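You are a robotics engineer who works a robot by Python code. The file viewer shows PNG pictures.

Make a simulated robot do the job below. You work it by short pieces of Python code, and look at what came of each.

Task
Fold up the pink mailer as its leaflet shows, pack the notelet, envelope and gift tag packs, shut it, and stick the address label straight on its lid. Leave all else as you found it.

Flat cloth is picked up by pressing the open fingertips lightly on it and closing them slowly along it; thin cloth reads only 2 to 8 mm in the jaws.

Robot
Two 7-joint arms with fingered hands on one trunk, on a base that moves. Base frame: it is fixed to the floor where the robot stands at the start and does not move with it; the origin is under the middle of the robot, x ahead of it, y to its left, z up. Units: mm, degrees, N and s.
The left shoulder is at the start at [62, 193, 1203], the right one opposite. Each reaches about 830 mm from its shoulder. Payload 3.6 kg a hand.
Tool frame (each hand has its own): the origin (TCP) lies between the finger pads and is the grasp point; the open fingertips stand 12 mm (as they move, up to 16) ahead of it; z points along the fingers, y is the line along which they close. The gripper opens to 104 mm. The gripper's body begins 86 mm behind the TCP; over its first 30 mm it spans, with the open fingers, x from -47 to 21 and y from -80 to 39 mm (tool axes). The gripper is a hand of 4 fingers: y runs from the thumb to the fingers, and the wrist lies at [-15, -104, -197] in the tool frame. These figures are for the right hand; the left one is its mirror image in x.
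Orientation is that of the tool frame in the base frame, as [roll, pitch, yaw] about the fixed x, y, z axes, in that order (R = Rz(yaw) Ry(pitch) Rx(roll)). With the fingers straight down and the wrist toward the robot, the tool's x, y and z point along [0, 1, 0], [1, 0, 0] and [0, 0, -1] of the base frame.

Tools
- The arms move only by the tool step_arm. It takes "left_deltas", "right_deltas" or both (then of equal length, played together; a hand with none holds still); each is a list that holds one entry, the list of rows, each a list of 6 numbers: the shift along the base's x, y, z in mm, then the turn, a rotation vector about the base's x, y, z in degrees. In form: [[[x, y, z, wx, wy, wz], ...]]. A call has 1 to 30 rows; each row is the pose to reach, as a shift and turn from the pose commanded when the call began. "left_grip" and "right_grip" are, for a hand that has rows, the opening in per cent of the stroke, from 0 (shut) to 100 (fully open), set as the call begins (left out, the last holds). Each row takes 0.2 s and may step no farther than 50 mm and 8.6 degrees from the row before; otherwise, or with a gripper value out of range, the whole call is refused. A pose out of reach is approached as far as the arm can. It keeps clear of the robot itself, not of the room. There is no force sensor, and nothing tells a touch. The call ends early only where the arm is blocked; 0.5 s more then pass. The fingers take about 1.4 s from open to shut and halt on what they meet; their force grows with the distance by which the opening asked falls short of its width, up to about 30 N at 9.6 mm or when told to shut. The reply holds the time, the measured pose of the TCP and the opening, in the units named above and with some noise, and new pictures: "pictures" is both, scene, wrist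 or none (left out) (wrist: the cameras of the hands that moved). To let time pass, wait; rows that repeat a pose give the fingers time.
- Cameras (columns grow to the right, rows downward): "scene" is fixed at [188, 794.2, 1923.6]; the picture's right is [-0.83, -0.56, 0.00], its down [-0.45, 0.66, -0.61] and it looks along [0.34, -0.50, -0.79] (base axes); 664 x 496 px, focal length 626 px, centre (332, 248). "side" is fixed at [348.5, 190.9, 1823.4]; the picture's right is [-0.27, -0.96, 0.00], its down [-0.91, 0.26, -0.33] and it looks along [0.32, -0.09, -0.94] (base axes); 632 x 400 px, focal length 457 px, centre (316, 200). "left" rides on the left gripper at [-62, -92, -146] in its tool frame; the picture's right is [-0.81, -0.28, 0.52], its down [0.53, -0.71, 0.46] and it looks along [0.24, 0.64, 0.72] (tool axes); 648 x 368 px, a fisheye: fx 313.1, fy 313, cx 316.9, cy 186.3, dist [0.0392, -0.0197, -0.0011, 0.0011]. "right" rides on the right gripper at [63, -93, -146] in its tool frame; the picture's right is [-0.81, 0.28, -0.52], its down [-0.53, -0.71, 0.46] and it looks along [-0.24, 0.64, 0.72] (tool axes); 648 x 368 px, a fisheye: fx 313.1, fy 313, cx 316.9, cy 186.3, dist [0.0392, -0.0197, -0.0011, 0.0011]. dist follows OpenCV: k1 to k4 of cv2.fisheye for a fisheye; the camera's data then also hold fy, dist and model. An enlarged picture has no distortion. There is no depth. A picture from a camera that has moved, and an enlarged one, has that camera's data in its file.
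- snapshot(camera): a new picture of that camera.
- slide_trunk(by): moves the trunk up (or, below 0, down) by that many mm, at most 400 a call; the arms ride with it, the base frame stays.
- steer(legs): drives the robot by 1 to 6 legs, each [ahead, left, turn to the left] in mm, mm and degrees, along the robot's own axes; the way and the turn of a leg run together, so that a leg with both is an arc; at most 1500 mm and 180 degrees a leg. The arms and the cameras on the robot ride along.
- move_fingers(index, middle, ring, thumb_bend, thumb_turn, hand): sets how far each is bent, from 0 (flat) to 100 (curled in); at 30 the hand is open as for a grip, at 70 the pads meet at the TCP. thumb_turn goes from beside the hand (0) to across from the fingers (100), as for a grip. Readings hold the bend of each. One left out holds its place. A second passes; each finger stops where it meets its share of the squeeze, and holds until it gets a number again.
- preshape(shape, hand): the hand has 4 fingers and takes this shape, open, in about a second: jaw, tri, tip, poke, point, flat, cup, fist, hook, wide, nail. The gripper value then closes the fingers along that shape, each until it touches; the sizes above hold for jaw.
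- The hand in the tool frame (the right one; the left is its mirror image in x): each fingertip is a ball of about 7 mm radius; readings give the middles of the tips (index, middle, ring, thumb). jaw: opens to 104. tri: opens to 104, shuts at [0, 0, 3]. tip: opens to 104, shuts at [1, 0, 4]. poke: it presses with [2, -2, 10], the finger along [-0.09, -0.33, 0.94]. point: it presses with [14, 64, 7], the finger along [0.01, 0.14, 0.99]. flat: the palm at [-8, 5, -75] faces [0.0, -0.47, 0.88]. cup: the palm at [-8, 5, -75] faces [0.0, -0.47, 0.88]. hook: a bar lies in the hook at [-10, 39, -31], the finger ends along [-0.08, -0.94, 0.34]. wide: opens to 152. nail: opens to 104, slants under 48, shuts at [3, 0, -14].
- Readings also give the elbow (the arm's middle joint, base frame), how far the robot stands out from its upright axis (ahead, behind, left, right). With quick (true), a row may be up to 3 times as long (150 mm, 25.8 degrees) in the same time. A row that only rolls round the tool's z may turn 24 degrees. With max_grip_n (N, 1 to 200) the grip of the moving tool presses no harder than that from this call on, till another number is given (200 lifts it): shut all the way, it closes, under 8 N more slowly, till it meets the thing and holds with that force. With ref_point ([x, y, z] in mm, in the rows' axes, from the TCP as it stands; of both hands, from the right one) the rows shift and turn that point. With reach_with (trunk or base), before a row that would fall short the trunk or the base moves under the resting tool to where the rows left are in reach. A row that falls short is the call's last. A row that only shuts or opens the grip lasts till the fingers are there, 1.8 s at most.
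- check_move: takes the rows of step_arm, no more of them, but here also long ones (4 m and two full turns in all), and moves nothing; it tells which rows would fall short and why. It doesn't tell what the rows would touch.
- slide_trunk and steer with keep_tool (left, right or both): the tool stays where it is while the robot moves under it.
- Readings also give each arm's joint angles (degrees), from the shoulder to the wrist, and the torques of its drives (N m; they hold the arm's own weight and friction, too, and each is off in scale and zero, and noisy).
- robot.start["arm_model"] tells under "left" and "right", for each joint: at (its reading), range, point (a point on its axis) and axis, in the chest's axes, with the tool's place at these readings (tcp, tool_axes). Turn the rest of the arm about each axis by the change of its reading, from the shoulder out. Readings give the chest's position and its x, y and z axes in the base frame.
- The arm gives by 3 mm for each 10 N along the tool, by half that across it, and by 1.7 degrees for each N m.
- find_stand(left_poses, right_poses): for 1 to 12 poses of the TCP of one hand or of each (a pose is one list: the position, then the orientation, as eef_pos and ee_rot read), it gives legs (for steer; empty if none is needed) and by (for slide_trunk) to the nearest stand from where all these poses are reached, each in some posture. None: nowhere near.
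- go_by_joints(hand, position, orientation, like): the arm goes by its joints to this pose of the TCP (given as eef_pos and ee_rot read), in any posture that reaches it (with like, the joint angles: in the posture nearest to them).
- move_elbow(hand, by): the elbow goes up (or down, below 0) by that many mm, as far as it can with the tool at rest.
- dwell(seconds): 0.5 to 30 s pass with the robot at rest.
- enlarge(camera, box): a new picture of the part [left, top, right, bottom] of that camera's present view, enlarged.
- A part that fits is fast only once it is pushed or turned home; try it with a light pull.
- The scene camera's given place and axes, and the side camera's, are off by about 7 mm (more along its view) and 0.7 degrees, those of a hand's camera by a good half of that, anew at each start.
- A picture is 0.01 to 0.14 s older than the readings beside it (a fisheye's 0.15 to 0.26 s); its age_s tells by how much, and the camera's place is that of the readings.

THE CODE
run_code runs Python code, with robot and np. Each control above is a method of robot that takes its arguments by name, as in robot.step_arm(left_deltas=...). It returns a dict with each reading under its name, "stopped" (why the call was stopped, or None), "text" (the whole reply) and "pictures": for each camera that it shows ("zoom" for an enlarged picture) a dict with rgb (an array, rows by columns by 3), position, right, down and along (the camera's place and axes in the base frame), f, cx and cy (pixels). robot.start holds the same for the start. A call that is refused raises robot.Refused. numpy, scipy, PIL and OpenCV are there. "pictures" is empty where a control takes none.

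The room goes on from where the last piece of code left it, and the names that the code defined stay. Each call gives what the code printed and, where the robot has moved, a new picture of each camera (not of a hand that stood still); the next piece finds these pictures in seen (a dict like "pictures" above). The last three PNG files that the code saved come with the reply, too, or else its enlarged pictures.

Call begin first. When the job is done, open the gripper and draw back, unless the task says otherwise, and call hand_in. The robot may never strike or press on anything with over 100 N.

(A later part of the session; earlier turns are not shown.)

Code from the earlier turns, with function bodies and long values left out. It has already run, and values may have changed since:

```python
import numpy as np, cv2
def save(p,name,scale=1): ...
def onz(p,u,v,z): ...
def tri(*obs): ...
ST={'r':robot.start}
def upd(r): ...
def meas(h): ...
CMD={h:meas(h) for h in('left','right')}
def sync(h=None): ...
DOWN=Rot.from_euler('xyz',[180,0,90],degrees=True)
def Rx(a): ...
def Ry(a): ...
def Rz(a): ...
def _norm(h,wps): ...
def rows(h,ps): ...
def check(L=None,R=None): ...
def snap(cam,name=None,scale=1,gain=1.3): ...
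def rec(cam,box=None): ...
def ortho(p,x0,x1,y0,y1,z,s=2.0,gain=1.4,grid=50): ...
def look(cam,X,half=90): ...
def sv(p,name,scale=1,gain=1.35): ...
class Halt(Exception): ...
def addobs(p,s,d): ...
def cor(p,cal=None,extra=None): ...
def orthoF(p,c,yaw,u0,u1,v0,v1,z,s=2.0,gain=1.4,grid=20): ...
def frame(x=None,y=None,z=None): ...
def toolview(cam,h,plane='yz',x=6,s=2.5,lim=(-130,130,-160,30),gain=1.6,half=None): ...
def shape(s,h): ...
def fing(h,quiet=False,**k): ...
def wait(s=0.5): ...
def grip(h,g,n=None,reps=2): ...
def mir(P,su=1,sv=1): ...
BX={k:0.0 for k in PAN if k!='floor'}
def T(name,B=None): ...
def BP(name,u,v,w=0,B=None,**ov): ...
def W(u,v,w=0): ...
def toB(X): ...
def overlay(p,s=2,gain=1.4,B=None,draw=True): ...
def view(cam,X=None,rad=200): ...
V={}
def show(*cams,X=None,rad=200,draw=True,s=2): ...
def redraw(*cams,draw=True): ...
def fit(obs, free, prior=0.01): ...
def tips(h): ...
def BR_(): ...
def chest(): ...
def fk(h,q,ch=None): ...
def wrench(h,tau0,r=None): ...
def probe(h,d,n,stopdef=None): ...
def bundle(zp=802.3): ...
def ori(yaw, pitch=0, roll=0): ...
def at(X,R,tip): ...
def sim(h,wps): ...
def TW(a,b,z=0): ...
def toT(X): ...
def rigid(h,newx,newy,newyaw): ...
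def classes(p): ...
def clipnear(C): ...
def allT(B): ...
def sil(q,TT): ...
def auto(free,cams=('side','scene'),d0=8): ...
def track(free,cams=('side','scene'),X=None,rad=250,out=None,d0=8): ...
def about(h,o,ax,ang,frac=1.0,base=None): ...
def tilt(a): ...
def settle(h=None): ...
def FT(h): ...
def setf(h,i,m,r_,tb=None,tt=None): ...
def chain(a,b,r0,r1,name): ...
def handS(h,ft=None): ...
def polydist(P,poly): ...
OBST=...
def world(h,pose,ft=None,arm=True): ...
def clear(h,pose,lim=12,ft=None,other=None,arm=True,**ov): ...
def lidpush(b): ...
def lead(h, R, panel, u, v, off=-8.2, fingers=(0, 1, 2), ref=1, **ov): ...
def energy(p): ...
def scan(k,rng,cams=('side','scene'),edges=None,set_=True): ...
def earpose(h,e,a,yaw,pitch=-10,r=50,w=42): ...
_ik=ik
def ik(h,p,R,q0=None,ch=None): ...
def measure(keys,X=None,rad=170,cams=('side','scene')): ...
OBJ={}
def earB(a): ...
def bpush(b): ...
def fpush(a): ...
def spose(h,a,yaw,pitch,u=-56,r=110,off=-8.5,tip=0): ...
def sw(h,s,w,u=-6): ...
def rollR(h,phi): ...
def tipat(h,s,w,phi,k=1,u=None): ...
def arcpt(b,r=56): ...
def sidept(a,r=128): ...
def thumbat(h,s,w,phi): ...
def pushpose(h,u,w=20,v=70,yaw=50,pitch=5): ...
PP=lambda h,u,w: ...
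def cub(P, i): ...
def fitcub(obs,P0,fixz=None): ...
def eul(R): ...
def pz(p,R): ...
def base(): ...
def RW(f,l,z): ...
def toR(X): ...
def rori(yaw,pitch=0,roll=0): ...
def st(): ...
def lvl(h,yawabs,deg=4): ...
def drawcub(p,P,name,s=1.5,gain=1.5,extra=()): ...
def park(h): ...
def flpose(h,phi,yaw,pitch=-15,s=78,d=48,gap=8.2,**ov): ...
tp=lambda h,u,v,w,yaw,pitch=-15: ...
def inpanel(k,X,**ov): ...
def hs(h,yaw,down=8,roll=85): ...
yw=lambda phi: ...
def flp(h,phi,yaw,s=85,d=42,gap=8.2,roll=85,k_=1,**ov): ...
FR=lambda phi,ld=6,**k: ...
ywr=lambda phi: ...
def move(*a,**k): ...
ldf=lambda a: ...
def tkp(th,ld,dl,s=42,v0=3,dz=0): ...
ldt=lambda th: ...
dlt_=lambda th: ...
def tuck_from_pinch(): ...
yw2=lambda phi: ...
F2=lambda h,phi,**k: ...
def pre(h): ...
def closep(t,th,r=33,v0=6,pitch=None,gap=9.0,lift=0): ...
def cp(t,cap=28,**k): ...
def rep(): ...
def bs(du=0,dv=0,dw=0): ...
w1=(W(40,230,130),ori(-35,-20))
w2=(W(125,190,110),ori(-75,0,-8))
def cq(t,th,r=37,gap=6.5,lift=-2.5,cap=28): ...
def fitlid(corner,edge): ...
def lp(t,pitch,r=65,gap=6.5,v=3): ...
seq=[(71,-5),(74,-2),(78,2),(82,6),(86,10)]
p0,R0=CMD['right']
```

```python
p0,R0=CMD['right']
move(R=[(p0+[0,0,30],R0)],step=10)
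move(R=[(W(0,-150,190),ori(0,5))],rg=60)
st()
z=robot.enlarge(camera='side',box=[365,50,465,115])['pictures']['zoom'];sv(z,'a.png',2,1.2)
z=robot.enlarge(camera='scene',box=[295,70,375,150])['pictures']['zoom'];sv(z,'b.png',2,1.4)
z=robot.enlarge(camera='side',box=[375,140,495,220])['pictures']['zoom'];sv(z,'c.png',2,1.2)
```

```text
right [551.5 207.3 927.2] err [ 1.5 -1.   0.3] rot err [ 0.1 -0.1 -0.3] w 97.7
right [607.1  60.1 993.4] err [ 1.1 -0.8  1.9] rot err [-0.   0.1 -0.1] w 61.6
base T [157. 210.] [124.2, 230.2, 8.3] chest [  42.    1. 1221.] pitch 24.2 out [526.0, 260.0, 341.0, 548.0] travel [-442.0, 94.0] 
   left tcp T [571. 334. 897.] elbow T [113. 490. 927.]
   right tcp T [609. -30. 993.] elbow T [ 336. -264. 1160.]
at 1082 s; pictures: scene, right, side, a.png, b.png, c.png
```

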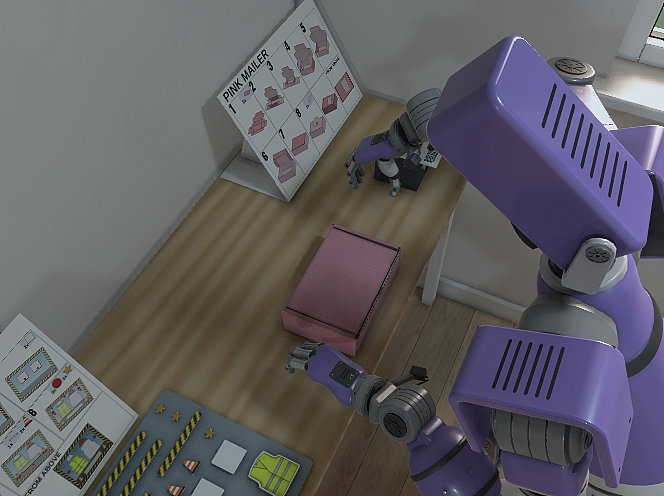

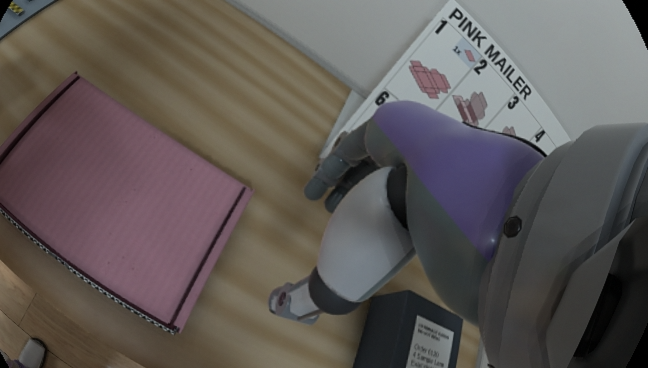

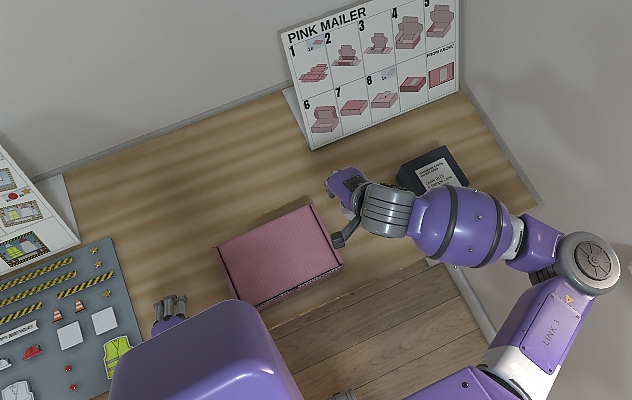

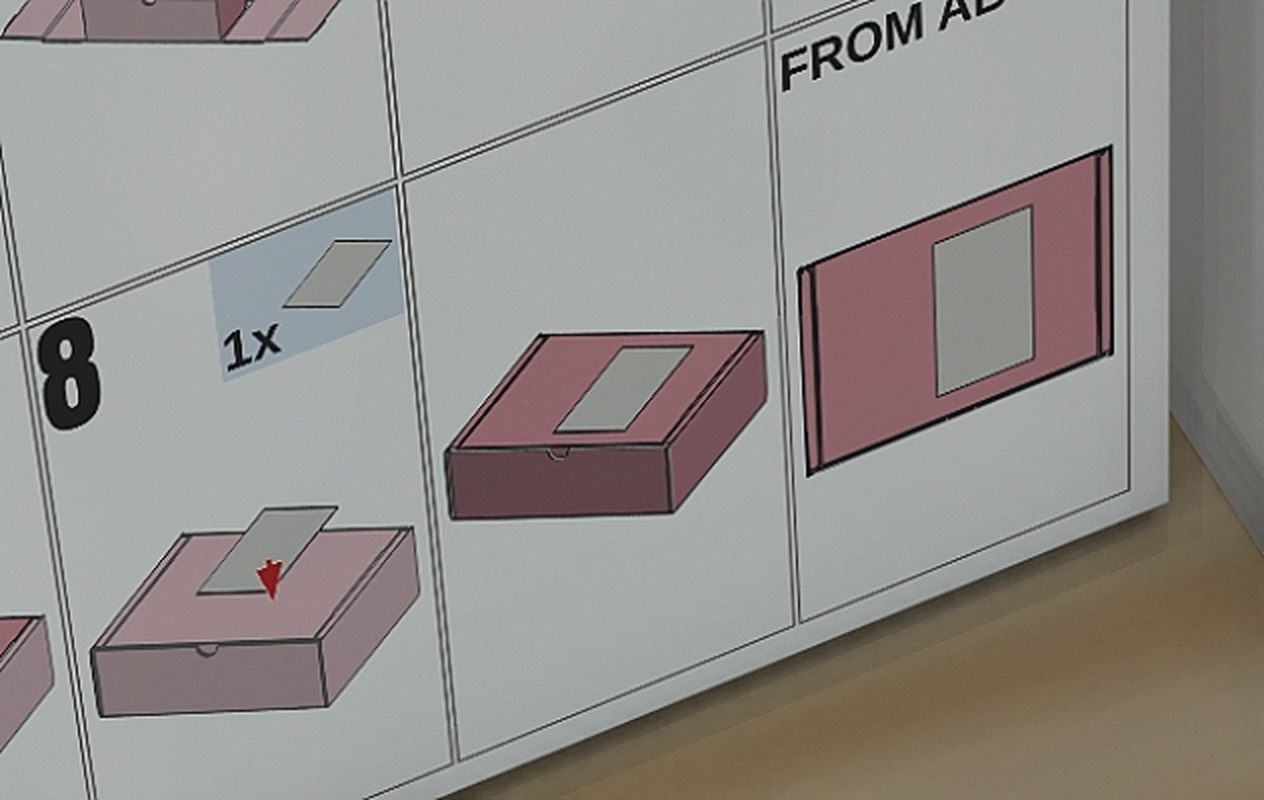

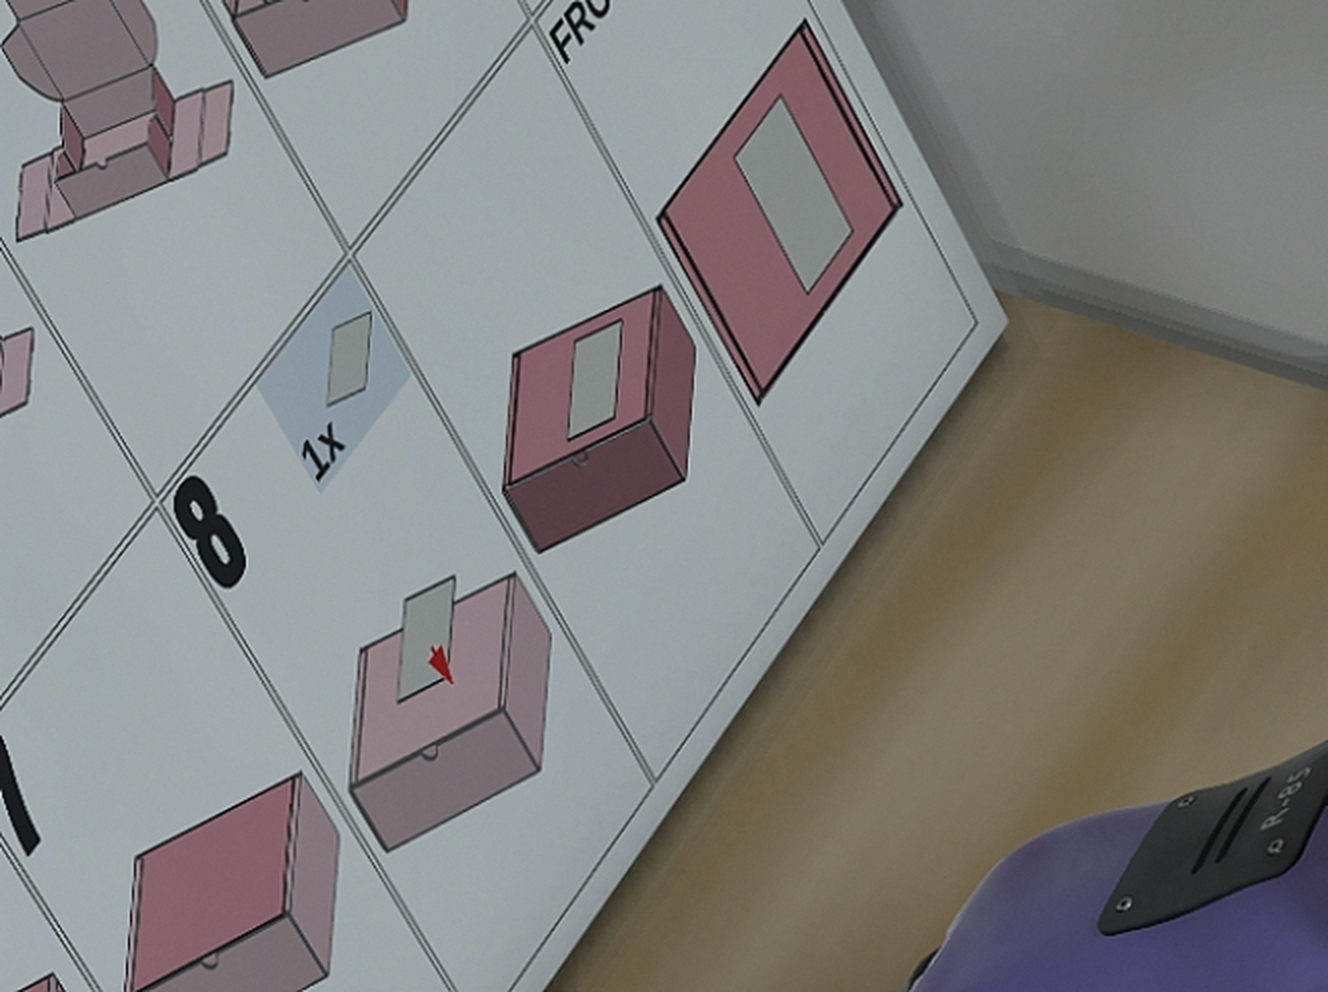

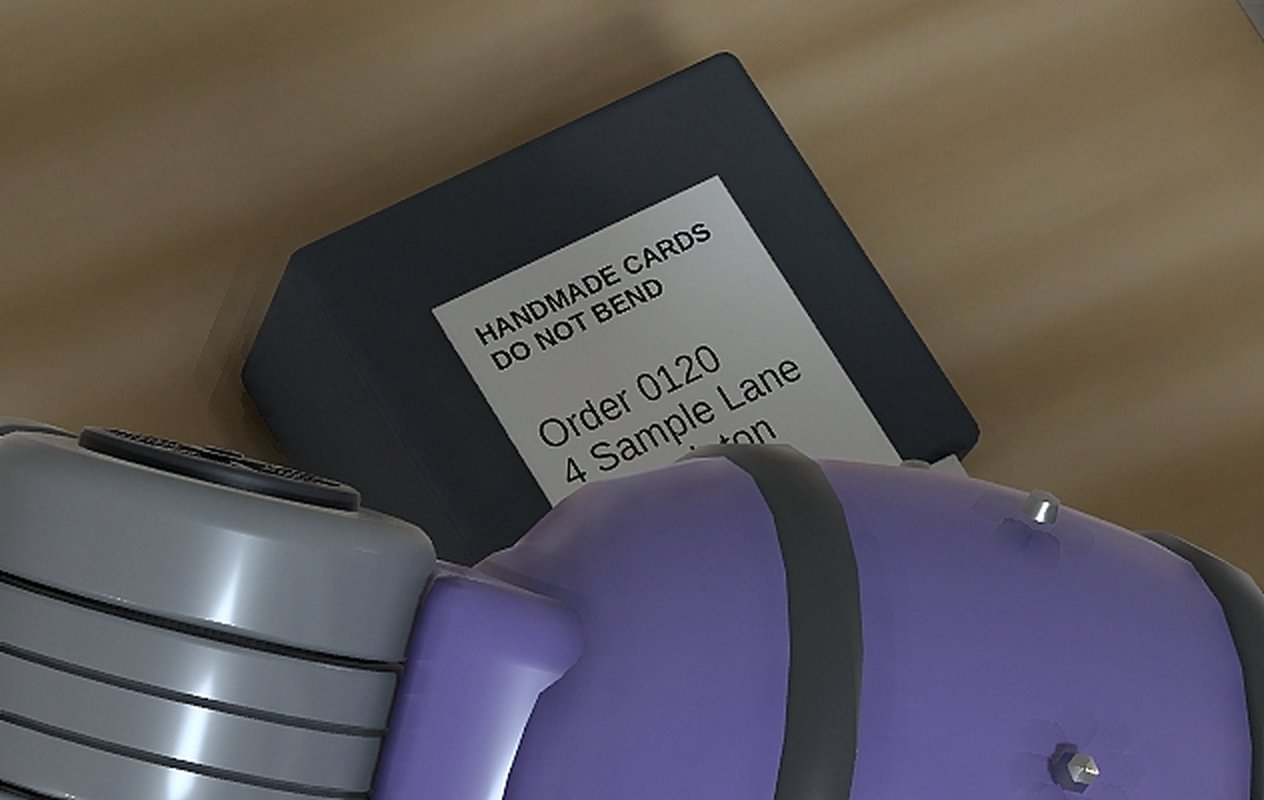

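```python
Bc=np.float32([[77.5,119.5],[77.5,-119.5],[-77.5,-119.5],[-77.5,119.5]])
for bx,lb in [([(799,268),(1112,145),(1113,354),(808,476)],[(933,244),(1032,205),(1034,357),(937,397)]),([(657,217),(805,19),(902,204),(759,403)],[(735,158),(783,95),(853,231),(808,293)])]:
    H=cv2.getPerspectiveTransform(np.float32(bx),Bc);q=cv2.perspectiveTransform(np.float32([lb]),H)[0];print(q,q.mean(0))
print(OBJ);print(OBST)
print(ST['r']['right_joint angles'],ST['r']['left_joint angles'])
print({h:[j['range'] for j in robot.start['arm_model'][h]['joints']] if 'joints' in robot.start['arm_model'][h] else robot.start['arm_model'][h] for h in ('right',)})
```

```text
[[ 56.9  18.4]
 [ 56.9 -57.6]
 [-55.9 -57.5]
 [-56.9  18.4]] [  0.2 -19.6]
[[ 55.8  17.9]
 [ 55.  -59.6]
 [-57.4 -57.5]
 [-57.2  17.5]] [ -0.9 -20.4]
{'labBL': array([ 684.9, -139. ,  875.2]), 'labBR': array([ 699.3, -215.1,  873. ]), 'labFL': array([ 572.9, -159.7,  874.6]), 'labFR': array([ 587. , -234.9,  873.5]), 'dTBL': array([ 707.3, -115.1,  873.5]), 'dTBR': array([ 729.4, -231.3,  869.5]), 'dTFR': array([ 623.3, -249. ,  871.2]), 'dBFL': array([ 601.7, -133.9,  800.7]), 'dBBL': array([ 708.1, -114.7,  799.7]), 'envBL': array([ 833. , -164.9,  810.1]), 'envFL': array([ 754.9, -182.4,  809.4]), 'envFR': array([ 779.5, -293.4,  809.3])}
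{'dispenser': ((np.float64(541.291918970627), np.float64(689.6406432038636)), (np.float64(-339.72161640285987), np.float64(-215.28212228553156)), (np.float64(797.67323336038), np.float64(877.2094120697294))), 'mat': ((490, 812), (450, 790), (800, 822)), 'table': ((np.float64(477.6206827022457), 1030), (-490, 1600), (770, 800.3)), 'backwall': ((1030, 1100), (-490, 1700), (700, 2000)), 'rightwall': ((-500, 1100), (-600, -490), (0, 2000)), 'leafL': ((843, 1030), (525, 968), (800, 1110)), 'sill': ((-600, 295), (-600, -440), (1000, 1060)), 'leafR': ((834, 1030), (-470, -55), (800, 830)), 'leafR2': ((850, 1030), (-470, -55), (830, 880)), 'leafR3': ((870, 1030), (-470, -55), (880, 1100)), 'rack': ((515, 880), (1108, 1300), (800, 820)), 'cards': ((530, 855), (1115, 1290), (800, 905)), 'cake': ((830, 1031), (1370, 1600), (800, 885)), 'cake2': ((860, 1031), (1420, 1600), (800, 990))}
[83.7, 69.3, -57.9, 128.4, 58.0, -80.0, 54.5] [-0.6, 17.0, -14.6, 138.2, -14.1, -39.5, 23.2]
{'right': {'at': [58.53, 30.91, -21.84, 133.81, 29.88, -114.5, 40.08], 'range': [[-66.0, 170.0], [-23.0, 147.0], [-147.0, 147.0], [2.0, 144.0], [-164.0, 164.0], [-115.0, 115.0], [-172.0, 172.0]], 'point': [[20.0, -124.6, 0.0], [20.0, -192.6, 0.0], [88.5, -240.7, -41.9], [267.2, -343.6, -119.6], [292.1, -293.9, -40.4], [284.3, -179.2, 118.1], [332.9, -179.2, 92.3]], 'axis': [[0.0, -1.0, 0.0], [-0.522, 0.0, -0.8529], [0.7318, -0.5136, -0.4479], [-0.2125, -0.7964, 0.5662], [-0.0394, 0.5859, 0.8094], [0.3021, -0.7652, 0.5686], [0.8831, 0.0, -0.4692]], 'slides': [False, False, False, False, False, False, False], 'tcp': [462.4, -164.2, -16.5], 'tool_axes': [[0.0, 1.0, 0.0], [0.9062, 0.0, 0.4228], [0.4228, 0.0, -0.9062]]}}
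at 1082 s; pictures: none, as the robot has not moved
```

```python
LB=np.array([OBJ[k] for k in('labBL','labBR','labFR','labFL')])
ax=(LB[0]+LB[1]-LB[2]-LB[3])/2;LYAW=np.degrees(np.arctan2(ax[1],ax[0]));LF=(LB[2]+LB[3])/2
print(LYAW,np.linalg.norm(ax),LF,toT(LF))
def lori(pitch,yaw=0,roll=0): return Rz(LYAW+yaw)*Ry(pitch)*Rx(roll)*DOWN
wr=[(TW(590,-30,1010),ori(0,-25)),(TW(560,-50,990),ori(0,-55)),(TW(560,-80,950),lori(-90))]
sim('right',[meas('right')]+wr)
for w_ in wr: clear('right',w_,lim=30)
check(R=wr)
wl=[(TW(560,380,960),ori(-25,-25))]
sim('left',wl);clear('left',wl[0],lim=30);check(L=wl);
```

```text
10.264244541902144 113.96905301450452 [ 579.9 -197.3  874. ] [ 544.7 -280.2  874. ]
[ 84.  69. -58. 128.  58. -80.  55.] 0.0 elbow [ 373.6 -213.  1157.9] wrist [ 524.3   30.7 1199.2]
[100.  87. -93. 144.  17. -54.  81.] 19.3 elbow [ 299.4 -251.1 1200. ] wrist [ 438.1   -2.6 1147. ]
[  78.   87. -112.  143.  -65.  -73.  121.] 0.0 elbow [ 284.7 -253.3 1177.8] wrist [ 345.6  -19.9 1017.6]
[  65.   65. -114.  105.  -95. -109.  140.] 0.0 elbow [ 342.9 -205.3 1085.9] wrist [374.2 -47.  845.5]
IK 19 
free
free
right hand would fall short: row 1, 2, 3 (row 1: joint 4 at its end (1 is at the shoulder); short by 9.0 mm and 9.0 degrees; another posture of the arm reaches the last pose; with reach_with the robot looks for a place from which the rows are in reach)
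right fingertips at the last pose, as now bent (base frame): [[569.0, 9.0, 988.0], [572.0, -8.0, 988.0], [572.0, -24.0, 989.0], [570.0, 3.0, 911.0]]
[ 13.  14.  13. 144.  41. -73. -14.] 10.1 elbow [111.1 509.  912.4] wrist [ 338.7  530.5 1090. ]
IK 10 
left hand would fall short: row 1 (row 1: joint 4 at its end (1 is at the shoulder); short by 45.0 mm and 10.0 degrees; the last pose is in reach with the trunk moved by 50.0 mm; with reach_with the robot looks for a place from which the rows are in reach)
left fingertips at the last pose, as now bent (base frame): [[519.0, 445.0, 967.0], [523.0, 462.0, 967.0], [526.0, 479.0, 970.0], [479.0, 462.0, 948.0]]
at 1082 s; pictures: scene, side
```

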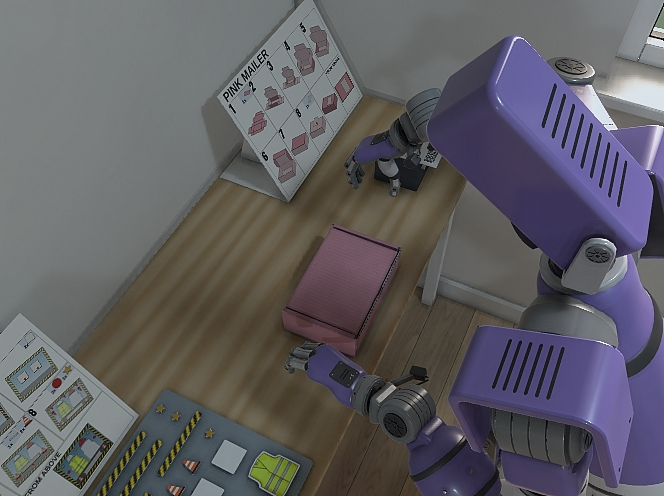

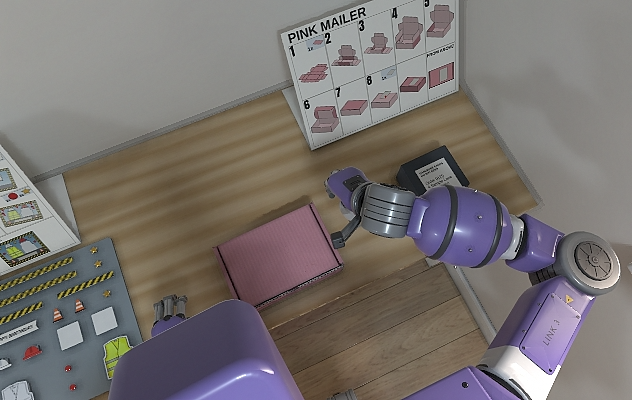

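```python
r=upd(robot.steer(legs=[[-90,0,0]]));print(r['stopped']);sync();st()
wl=[(TW(560,370,930),ori(-15,-30)),(TW(600,400,980),ori(-25,-25))]
sim('left',wl);[clear('left',w_,lim=30) for w_ in wl];check(L=wl);
wr=[(TW(560,-40,990),ori(0,-25)),(TW(560,-50,970),ori(0,-55)),(TW(560,-70,950),lori(-80))]
sim('right',[meas('right')]+wr)
for w_ in wr: clear('right',w_,lim=30)
check(R=wr);
```

```text
None
base T [ 67. 212.] [35.0, 220.0, 8.3] chest [  41.   -1. 1220.] pitch 24.2 out [527.0, 260.0, 341.0, 548.0] travel [-442.0, 94.0] 
   left tcp T [483. 336. 897.] elbow T [ 23. 488. 928.]
   right tcp T [522. -30. 992.] elbow T [ 248. -265. 1156.]
[ 22.  31. -12. 131.  12. -53.  20.] 0.0 elbow [ 60.8 572.  939.5] wrist [ 312.8  480.1 1048.6]
[ 38.  42. -10. 122.  42. -58.  10.] 0.0 elbow [120.7 631.6 989.8] wrist [ 367.   544.7 1114.6]
free
free
every row is in reach
left fingertips at the last pose, as now bent (base frame): [[553.0, 471.0, 986.0], [558.0, 487.0, 986.0], [561.0, 504.0, 990.0], [514.0, 488.0, 968.0]]
[ 84.  69. -58. 128.  57. -80.  55.] 0.0 elbow [ 284.8 -225.3 1156.9] wrist [ 436.2   18.1 1197.4]
[ 68.  78. -61. 136.  13. -57.  76.] 0.0 elbow [ 238.2 -249.  1156.3] wrist [ 386.9   -2.6 1124.6]
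[ 51.  76. -70. 128. -55. -60. 117.] 0.0 elbow [ 219.6 -247.9 1124. ] wrist [345.5 -19.9 997.6]
[ 47.  64. -76. 105. -90. -79. 141.] 0.0 elbow [ 229.  -220.1 1067.7] wrist [357.8 -39.8 881.4]
free
free
free
every row is in reach
right fingertips at the last pose, as now bent (base frame): [[571.0, 20.0, 987.0], [574.0, 4.0, 987.0], [575.0, -12.0, 988.0], [558.0, 12.0, 911.0]]
at 1084 s; pictures: scene, right, left, side
```

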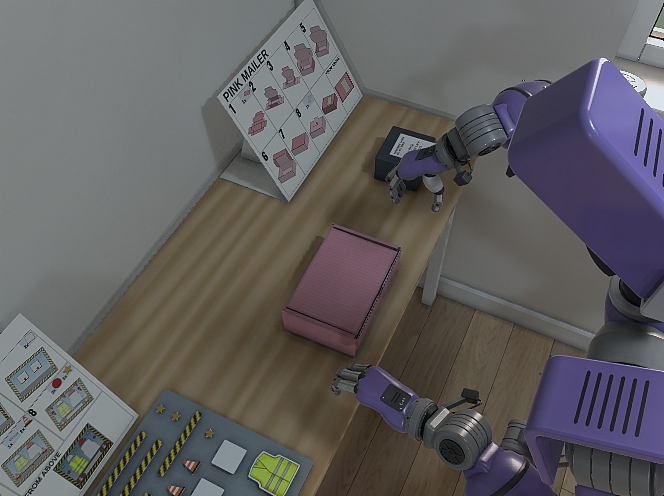

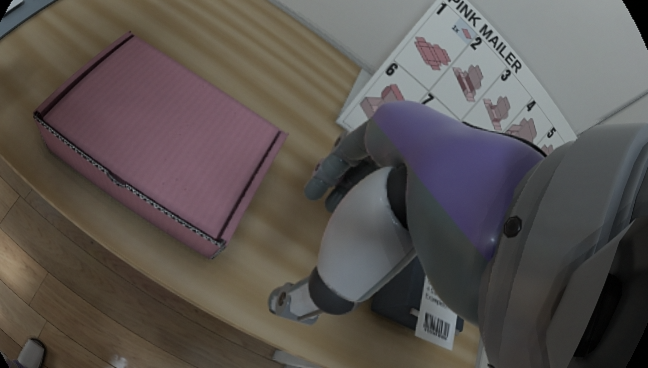

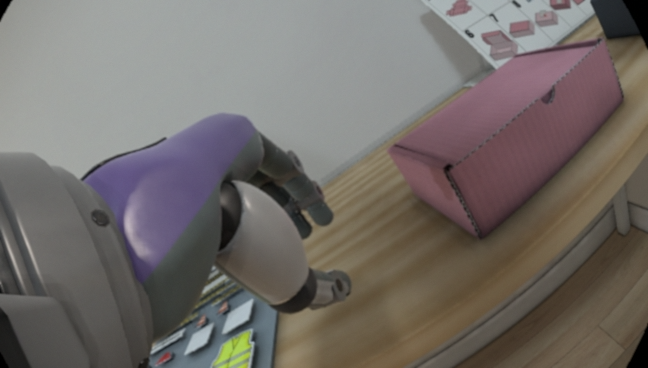

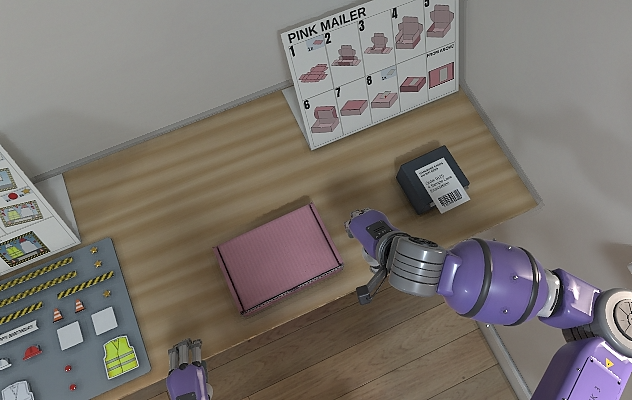

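```python
move(L=wl)
move(R=wr)
st();print(ST['r']['right_joint angles'])
r=upd(robot.move_elbow(hand='right',by=-150));print(r['stopped']);sync();st();print(r['right_joint angles'])
```

```text
left [535.  483.  980.1] err [ 0.1 -0.7  0.1] rot err [-0.1  0.2 -0.2] w 30.7
right [562.4  13.3 949.2] err [-1.8  0.4 -0.8] rot err [-0.1 -0.1  0.5] w 61.6
base T [ 67. 212.] [34.8, 219.9, 8.3] chest [  41.   -2. 1222.] pitch 24.1 out [580.0, 260.0, 486.0, 532.0] travel [-442.0, 94.0] 
   left tcp T [600. 399. 980.] elbow T [ 214.  620. 1002.]
   right tcp T [558. -69. 949.] elbow T [ 181. -250. 1058.]
[40.1, 63.5, -67.5, 104.5, -93.3, -75.3, 141.4]
None
base T [ 67. 212.] [34.7, 219.9, 8.3] chest [  42.   -2. 1221.] pitch 24.2 out [580.0, 260.0, 486.0, 389.0] travel [-442.0, 94.0] 
   left tcp T [598. 399. 980.] elbow T [214. 621. 999.]
   right tcp T [558. -69. 950.] elbow T [  64. -114.  935.]
[5.6, 25.1, -0.8, 104.9, -148.5, -32.5, 171.0]
at 1091 s; pictures: scene, right, left, side
```

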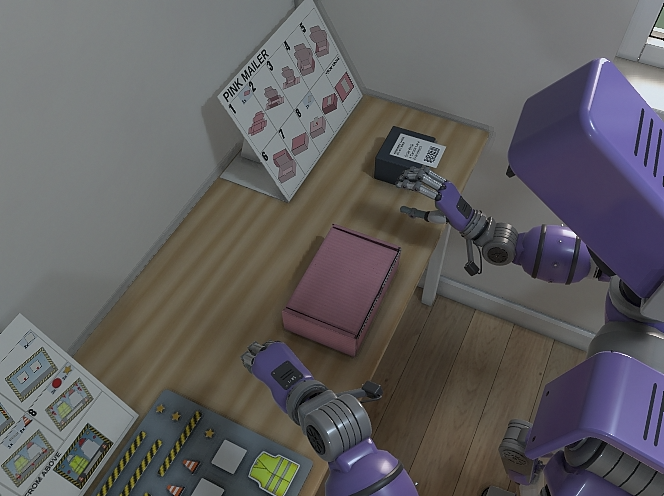

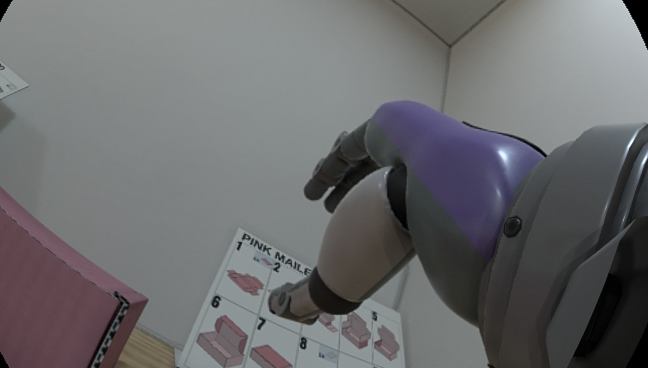

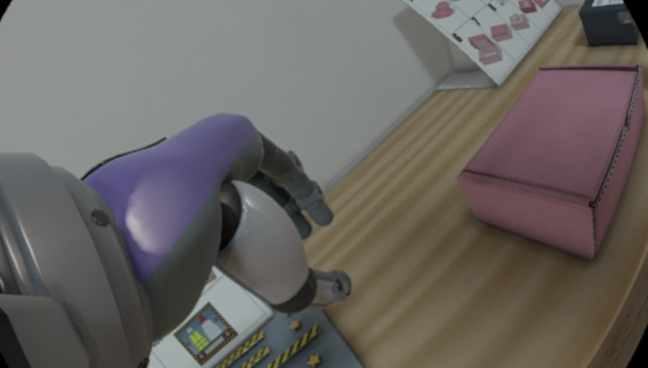

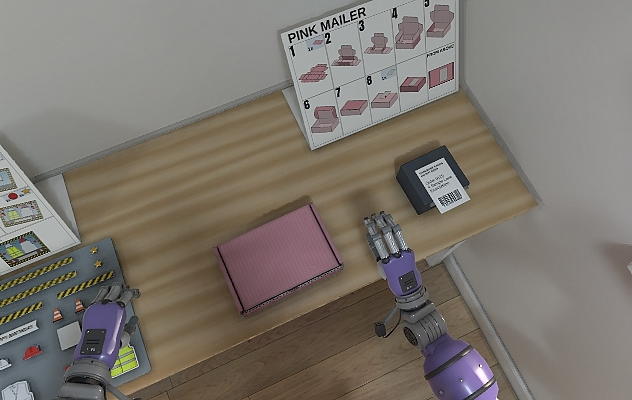

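```python
Pf=(TW(540,-80,1060),lori(-85))
check(R=[Pf]);move(R=[Pf]);q0=np.array(ST['r']['right_joint angles']);print(q0)
q1=q0.copy();q1[4]+=180;q1[5]*=-1;q1[6]-=180
q1,e=_ik('right',*Pf,q1,None);print(q1,e)
for s in np.linspace(0,1,7):
    p,R,pts,_=fk('right',q0+(q1-q0)*s);print(toT(p));clear('right',(p,R),lim=40,arm=False)
st()
```

```text
every row is in reach
right fingertips at the last pose, as now bent (base frame): [[552.0, 6.0, 1097.0], [555.0, -11.0, 1097.0], [555.0, -27.0, 1099.0], [545.0, -1.0, 1021.0]]
right [ 545.7    0.3 1060. ] err [-0.2  0.3  0. ] rot err [0.1 0.2 0. ] w 61.6
[   0.9   34.2    4.6  123.1 -122.8  -27.6  151.9]
[  1.1  34.3   4.3 122.9  56.9  28.  -27.9] 6.862290214048377e-05
[ 539.8  -80.2 1060. ]
free
[ 555.6  -90.6 1005.3]
free
[555.5 -67.3 967.4]
free
[547.2 -32.7 963.7]
free
[539.3 -13.1 992.5]
free
[ 537.   -27.8 1034.6]
free
[ 540.  -80. 1060.]
free
base T [ 67. 212.] [34.7, 219.9, 8.3] chest [  42.   -1. 1220.] pitch 24.2 out [580.0, 260.0, 486.0, 441.0] travel [-442.0, 94.0] 
   left tcp T [598. 399. 980.] elbow T [214. 621. 999.]
   right tcp T [ 540.  -80. 1060.] elbow T [  50. -158.  965.]
at 1092 s; pictures: scene, right, side
```

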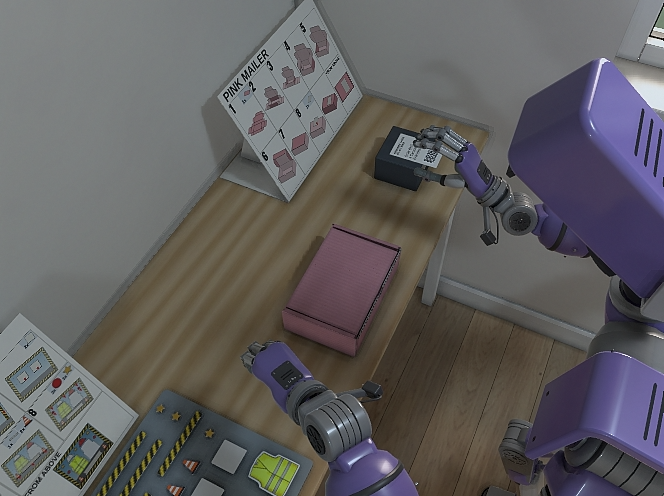

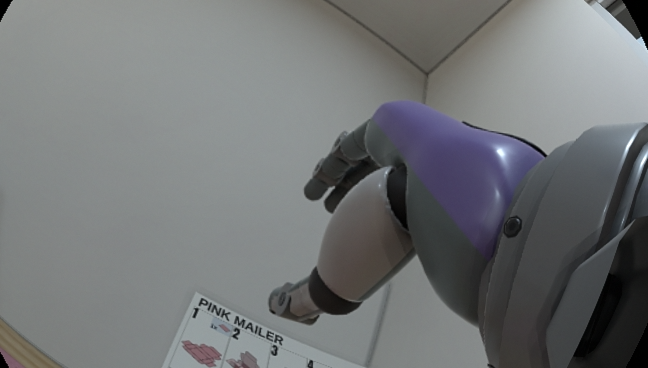

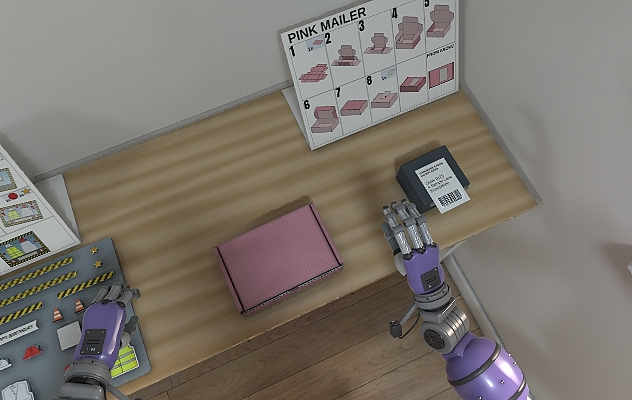

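```python
try:
    r=upd(robot.go_by_joints(hand='right',position=list(map(float,Pf[0])),orientation=list(map(float,Pf[1].as_euler('xyz',degrees=True))),like=list(map(float,q1))));print(r['stopped'],r['right_joint angles'])
except robot.Refused as e: print('refused',e)
sync();st()
r=upd(robot.steer(legs=[[25,-100,0]]));print(r['stopped']);sync();st()
r=upd(robot.slide_trunk(by=-50));print(r['stopped']);sync();st();print(r['right_joint angles'])
```

```text
None [1.1, 34.0, 4.3, 122.8, 56.9, 28.1, -28.0]
base T [ 67. 212.] [34.7, 219.9, 8.3] chest [  41.   -1. 1220.] pitch 24.2 out [580.0, 260.0, 487.0, 440.0] travel [-442.0, 94.0] 
   left tcp T [598. 399. 980.] elbow T [214. 621. 999.]
   right tcp T [ 540.  -79. 1060.] elbow T [  53. -159.  965.]
None
base T [ 91. 112.] [73.5, 124.6, 8.3] chest [  41.   -0. 1220.] pitch 24.2 out [580.0, 260.0, 486.0, 440.0] travel [-442.0, 94.0] 
   left tcp T [623. 298. 980.] elbow T [ 236.  520. 1001.]
   right tcp T [ 563. -181. 1059.] elbow T [  76. -256.  963.]
None
base T [ 91. 112.] [73.6, 124.3, 8.3] chest [  55.    0. 1168.] pitch 28.9 out [580.0, 260.0, 500.0, 394.0] travel [-392.0, 144.0] 
   left tcp T [624. 299. 930.] elbow T [241. 534. 960.]
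   right tcp T [ 564. -180. 1012.] elbow T [  72. -212.  887.]
[4.7, 23.8, 11.2, 125.3, 35.2, 20.0, -9.5]
at 1100 s; pictures: scene, right, left, side
```

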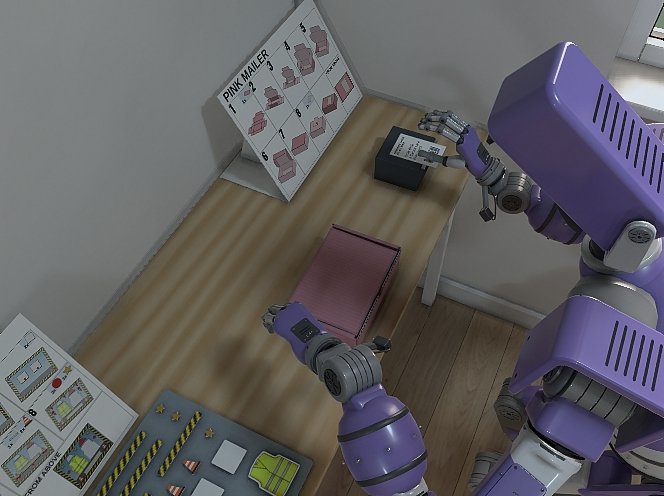

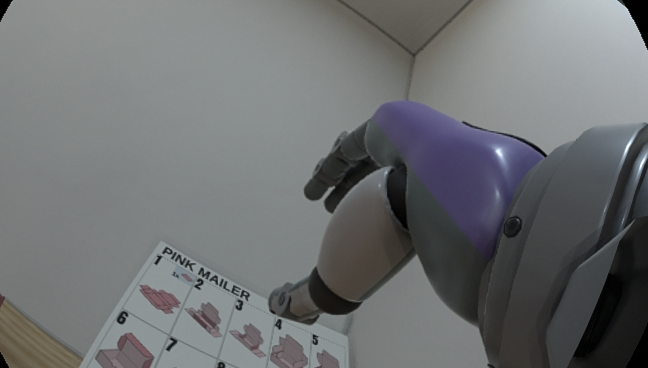

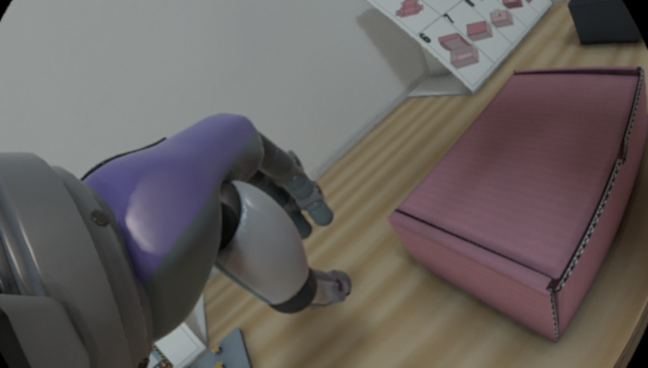

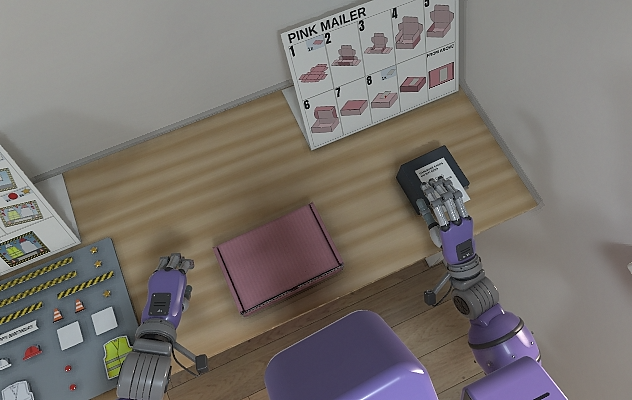

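```python
e1=Rz(LYAW).apply([1,0,0]);e2=Rz(LYAW).apply([0,1,0]);e3=np.array([0,0,1.])
def LP(f,l=0,z=0): return LF+f*e1+l*e2+z*e3
wps=[(LP(-60,40,90),lori(-88)),(LP(-55,0,0),lori(-90))]
sim('right',wps)
for w_ in wps+[(LP(10,0,0),lori(-90))]: clear('right',w_,lim=40)
check(R=wps+[(LP(10,0,0),lori(-90))])
move(R=wps[:1],rg=40);wait(0.5)
V['r1']=view('right',LP(15,0,0),65);sv(V['r1'],'a.png',1.5,1.7)
move(R=wps[1:]);wait(0.5);st()
V['r2']=view('right',LP(15,0,0),65);sv(V['r2'],'b.png',1.5,1.7)
V['scene']=view('scene',LP(25,0,0),90);sv(V['scene'],'c.png',2,1.5)
```

```text
[-13.  30.  18. 117.  31.  46.   4.] 0.0 elbow [  40.2 -239.4  942.4] wrist [ 318.9 -219.2  866.5]
[-2. 31.  9. 90. 26. 64. 11.] 0.0 elbow [  86.4 -236.1  917.5] wrist [ 334.4 -257.   769.6]
free
table:thumb2 20
dispenser:thumb3 -8 | table:thumb1 17
every row is in reach
right fingertips at the last pose, as now bent (base frame): [[591.0, -188.0, 910.0], [594.0, -205.0, 910.0], [594.0, -221.0, 911.0], [591.0, -194.0, 833.0]]
right [ 514.3 -164.7  961.6] err [ 0.5  4.  -2.4] rot err [-0.2 -0.   0. ] w 41.2
right [ 527.1 -206.1  872. ] err [ 1.3  1.  -2. ] rot err [-0.  -0.  -0.1] w 41.2
base T [ 91. 112.] [73.6, 124.3, 8.3] chest [  55.    1. 1168.] pitch 28.9 out [580.0, 260.0, 500.0, 472.0] travel [-392.0, 144.0] 
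   left tcp T [625. 299. 929.] elbow T [241. 534. 960.]
   right tcp T [ 491. -281.  872.] elbow T [  50. -248.  916.]
at 1104 s; pictures: scene, right, side, a.png, b.png, c.png
```

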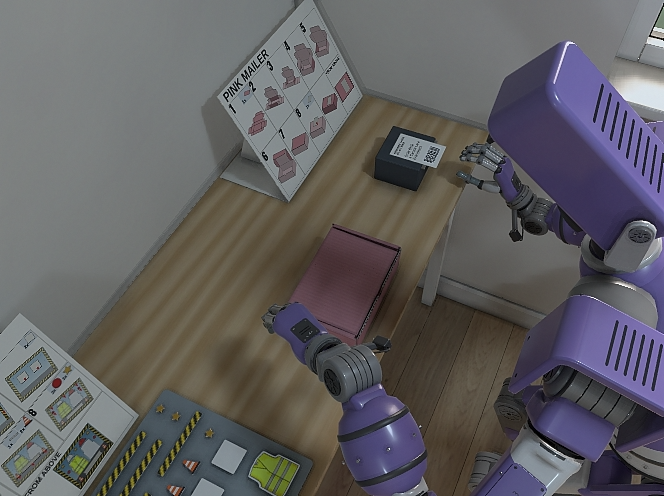

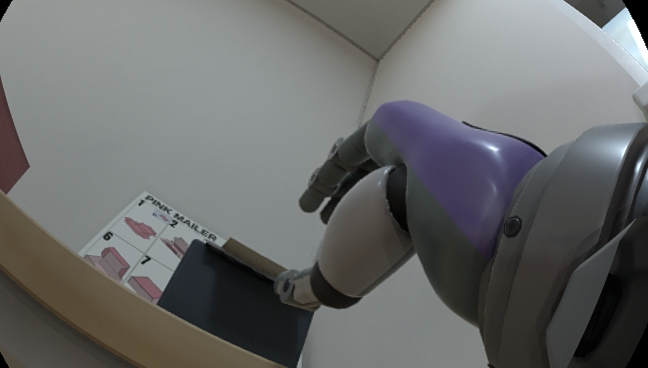

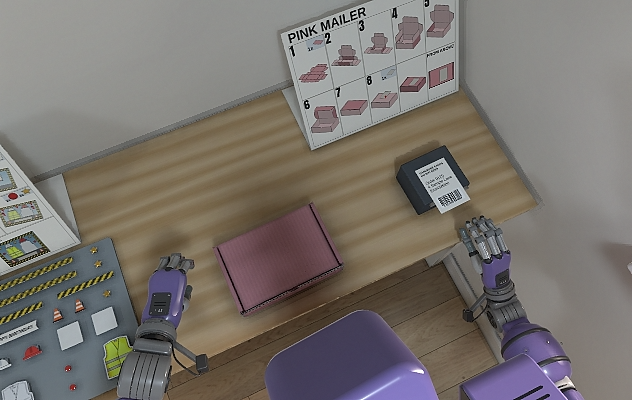

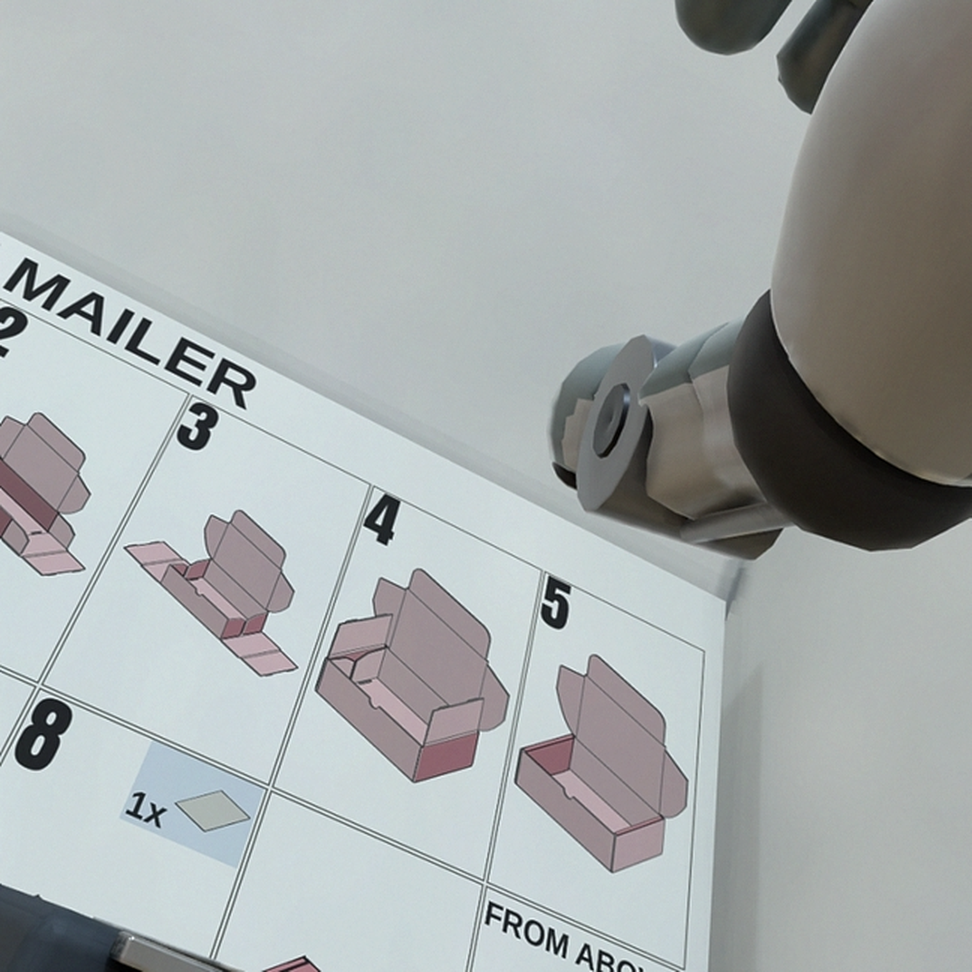

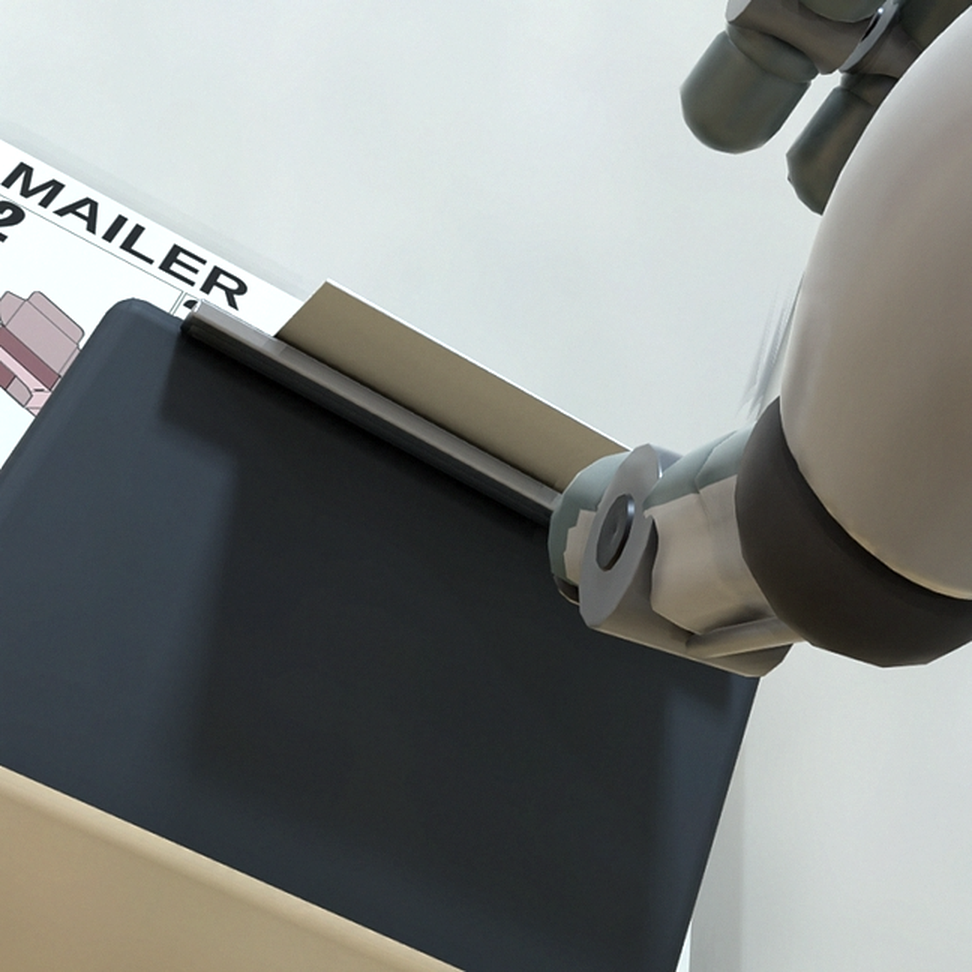

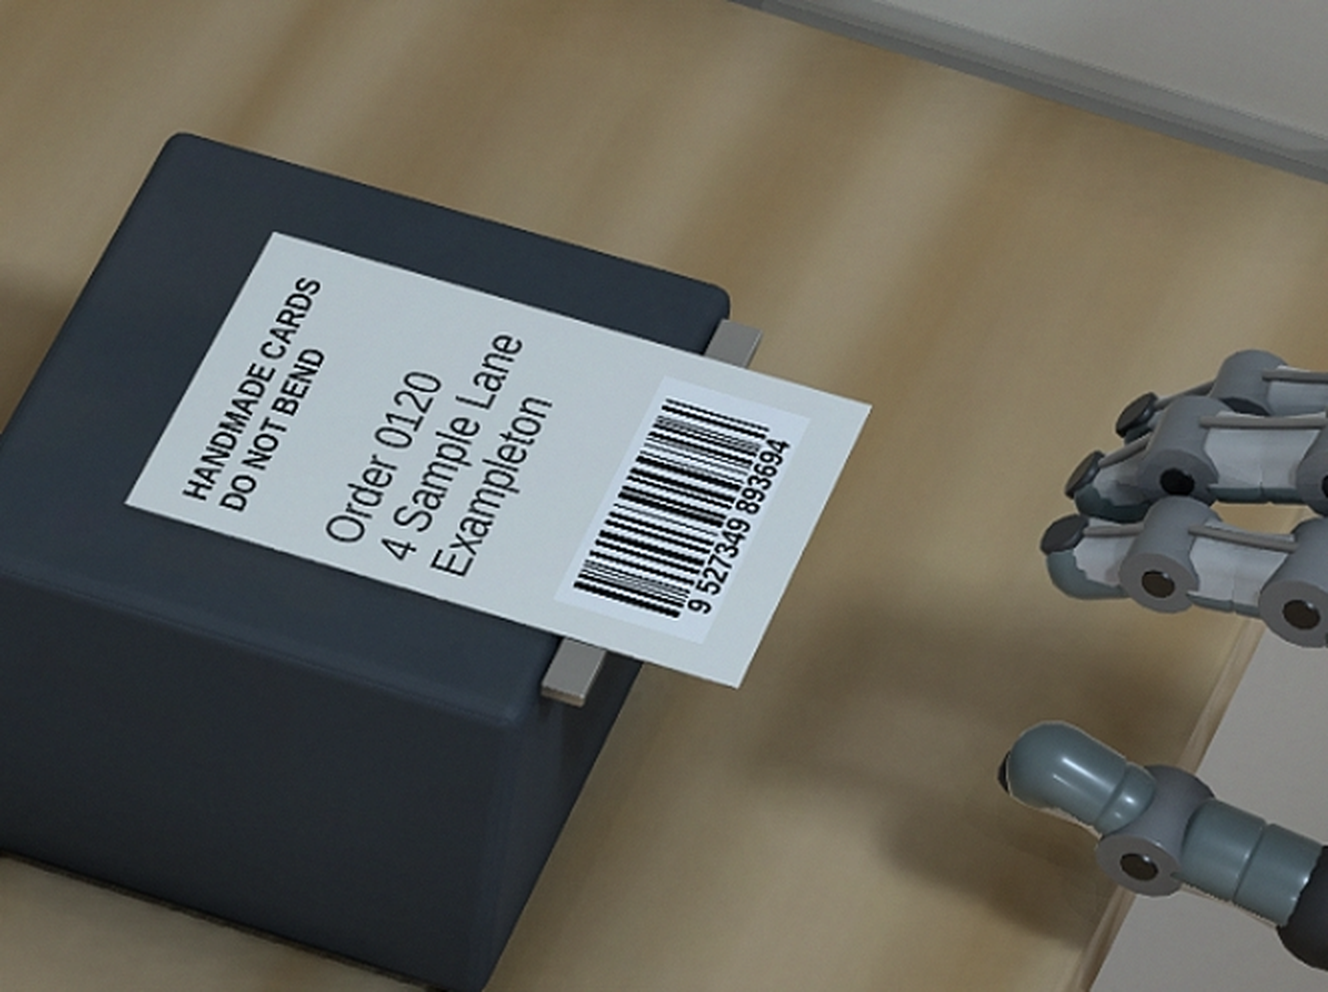

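```python
sc=cor(V['scene']);r2=cor(V['r2'])
X,e=tri((r2,328/1.5,281/1.5),(sc,738/2,688/2));print('FL',X,e,(X-LF)@np.c_[e1,e2,e3])
X,e=tri((r2,199/1.5,301/1.5),(sc,582/2,699/2));print('bar',X,e,(X-LF)@np.c_[e1,e2,e3])
for z in (873,874):
    C=np.array([onz(sc,u/2,v/2,z) for u,v in [(125,503),(273,232),(872,405),(738,688)]]);print((C-LF)@np.c_[e1,e2,e3])
V['side']=view('side',LP(45,0,0),90);sv(V['side'],'a.png',2,1.3)
print(FT('right'))
```

```text
FL [ 573.6 -160.2  873.4] [0.5330025185497754, 0.5330025185498601] [ 0.4 37.7 -0.7]
bar [ 595.3 -144.   872.2] [0.4417309660145837, 0.4417309660143717] [24.6 49.7 -1.8]
[[114.4  36.8  -1. ]
 [114.7 -38.7  -1. ]
 [  0.7 -39.2  -1. ]
 [  0.3  36.7  -1. ]]
[[114.1  37.7  -0. ]
 [114.4 -37.7  -0. ]
 [  0.5 -38.2  -0. ]
 [  0.1  37.6  -0. ]]
[[  5.8  27.8   4.3]
 [-10.8  28.8   4.2]
 [-27.3  28.2   0.8]
 [ -0.2 -29.2   2.8]]
at 1104 s; pictures: a.png
```

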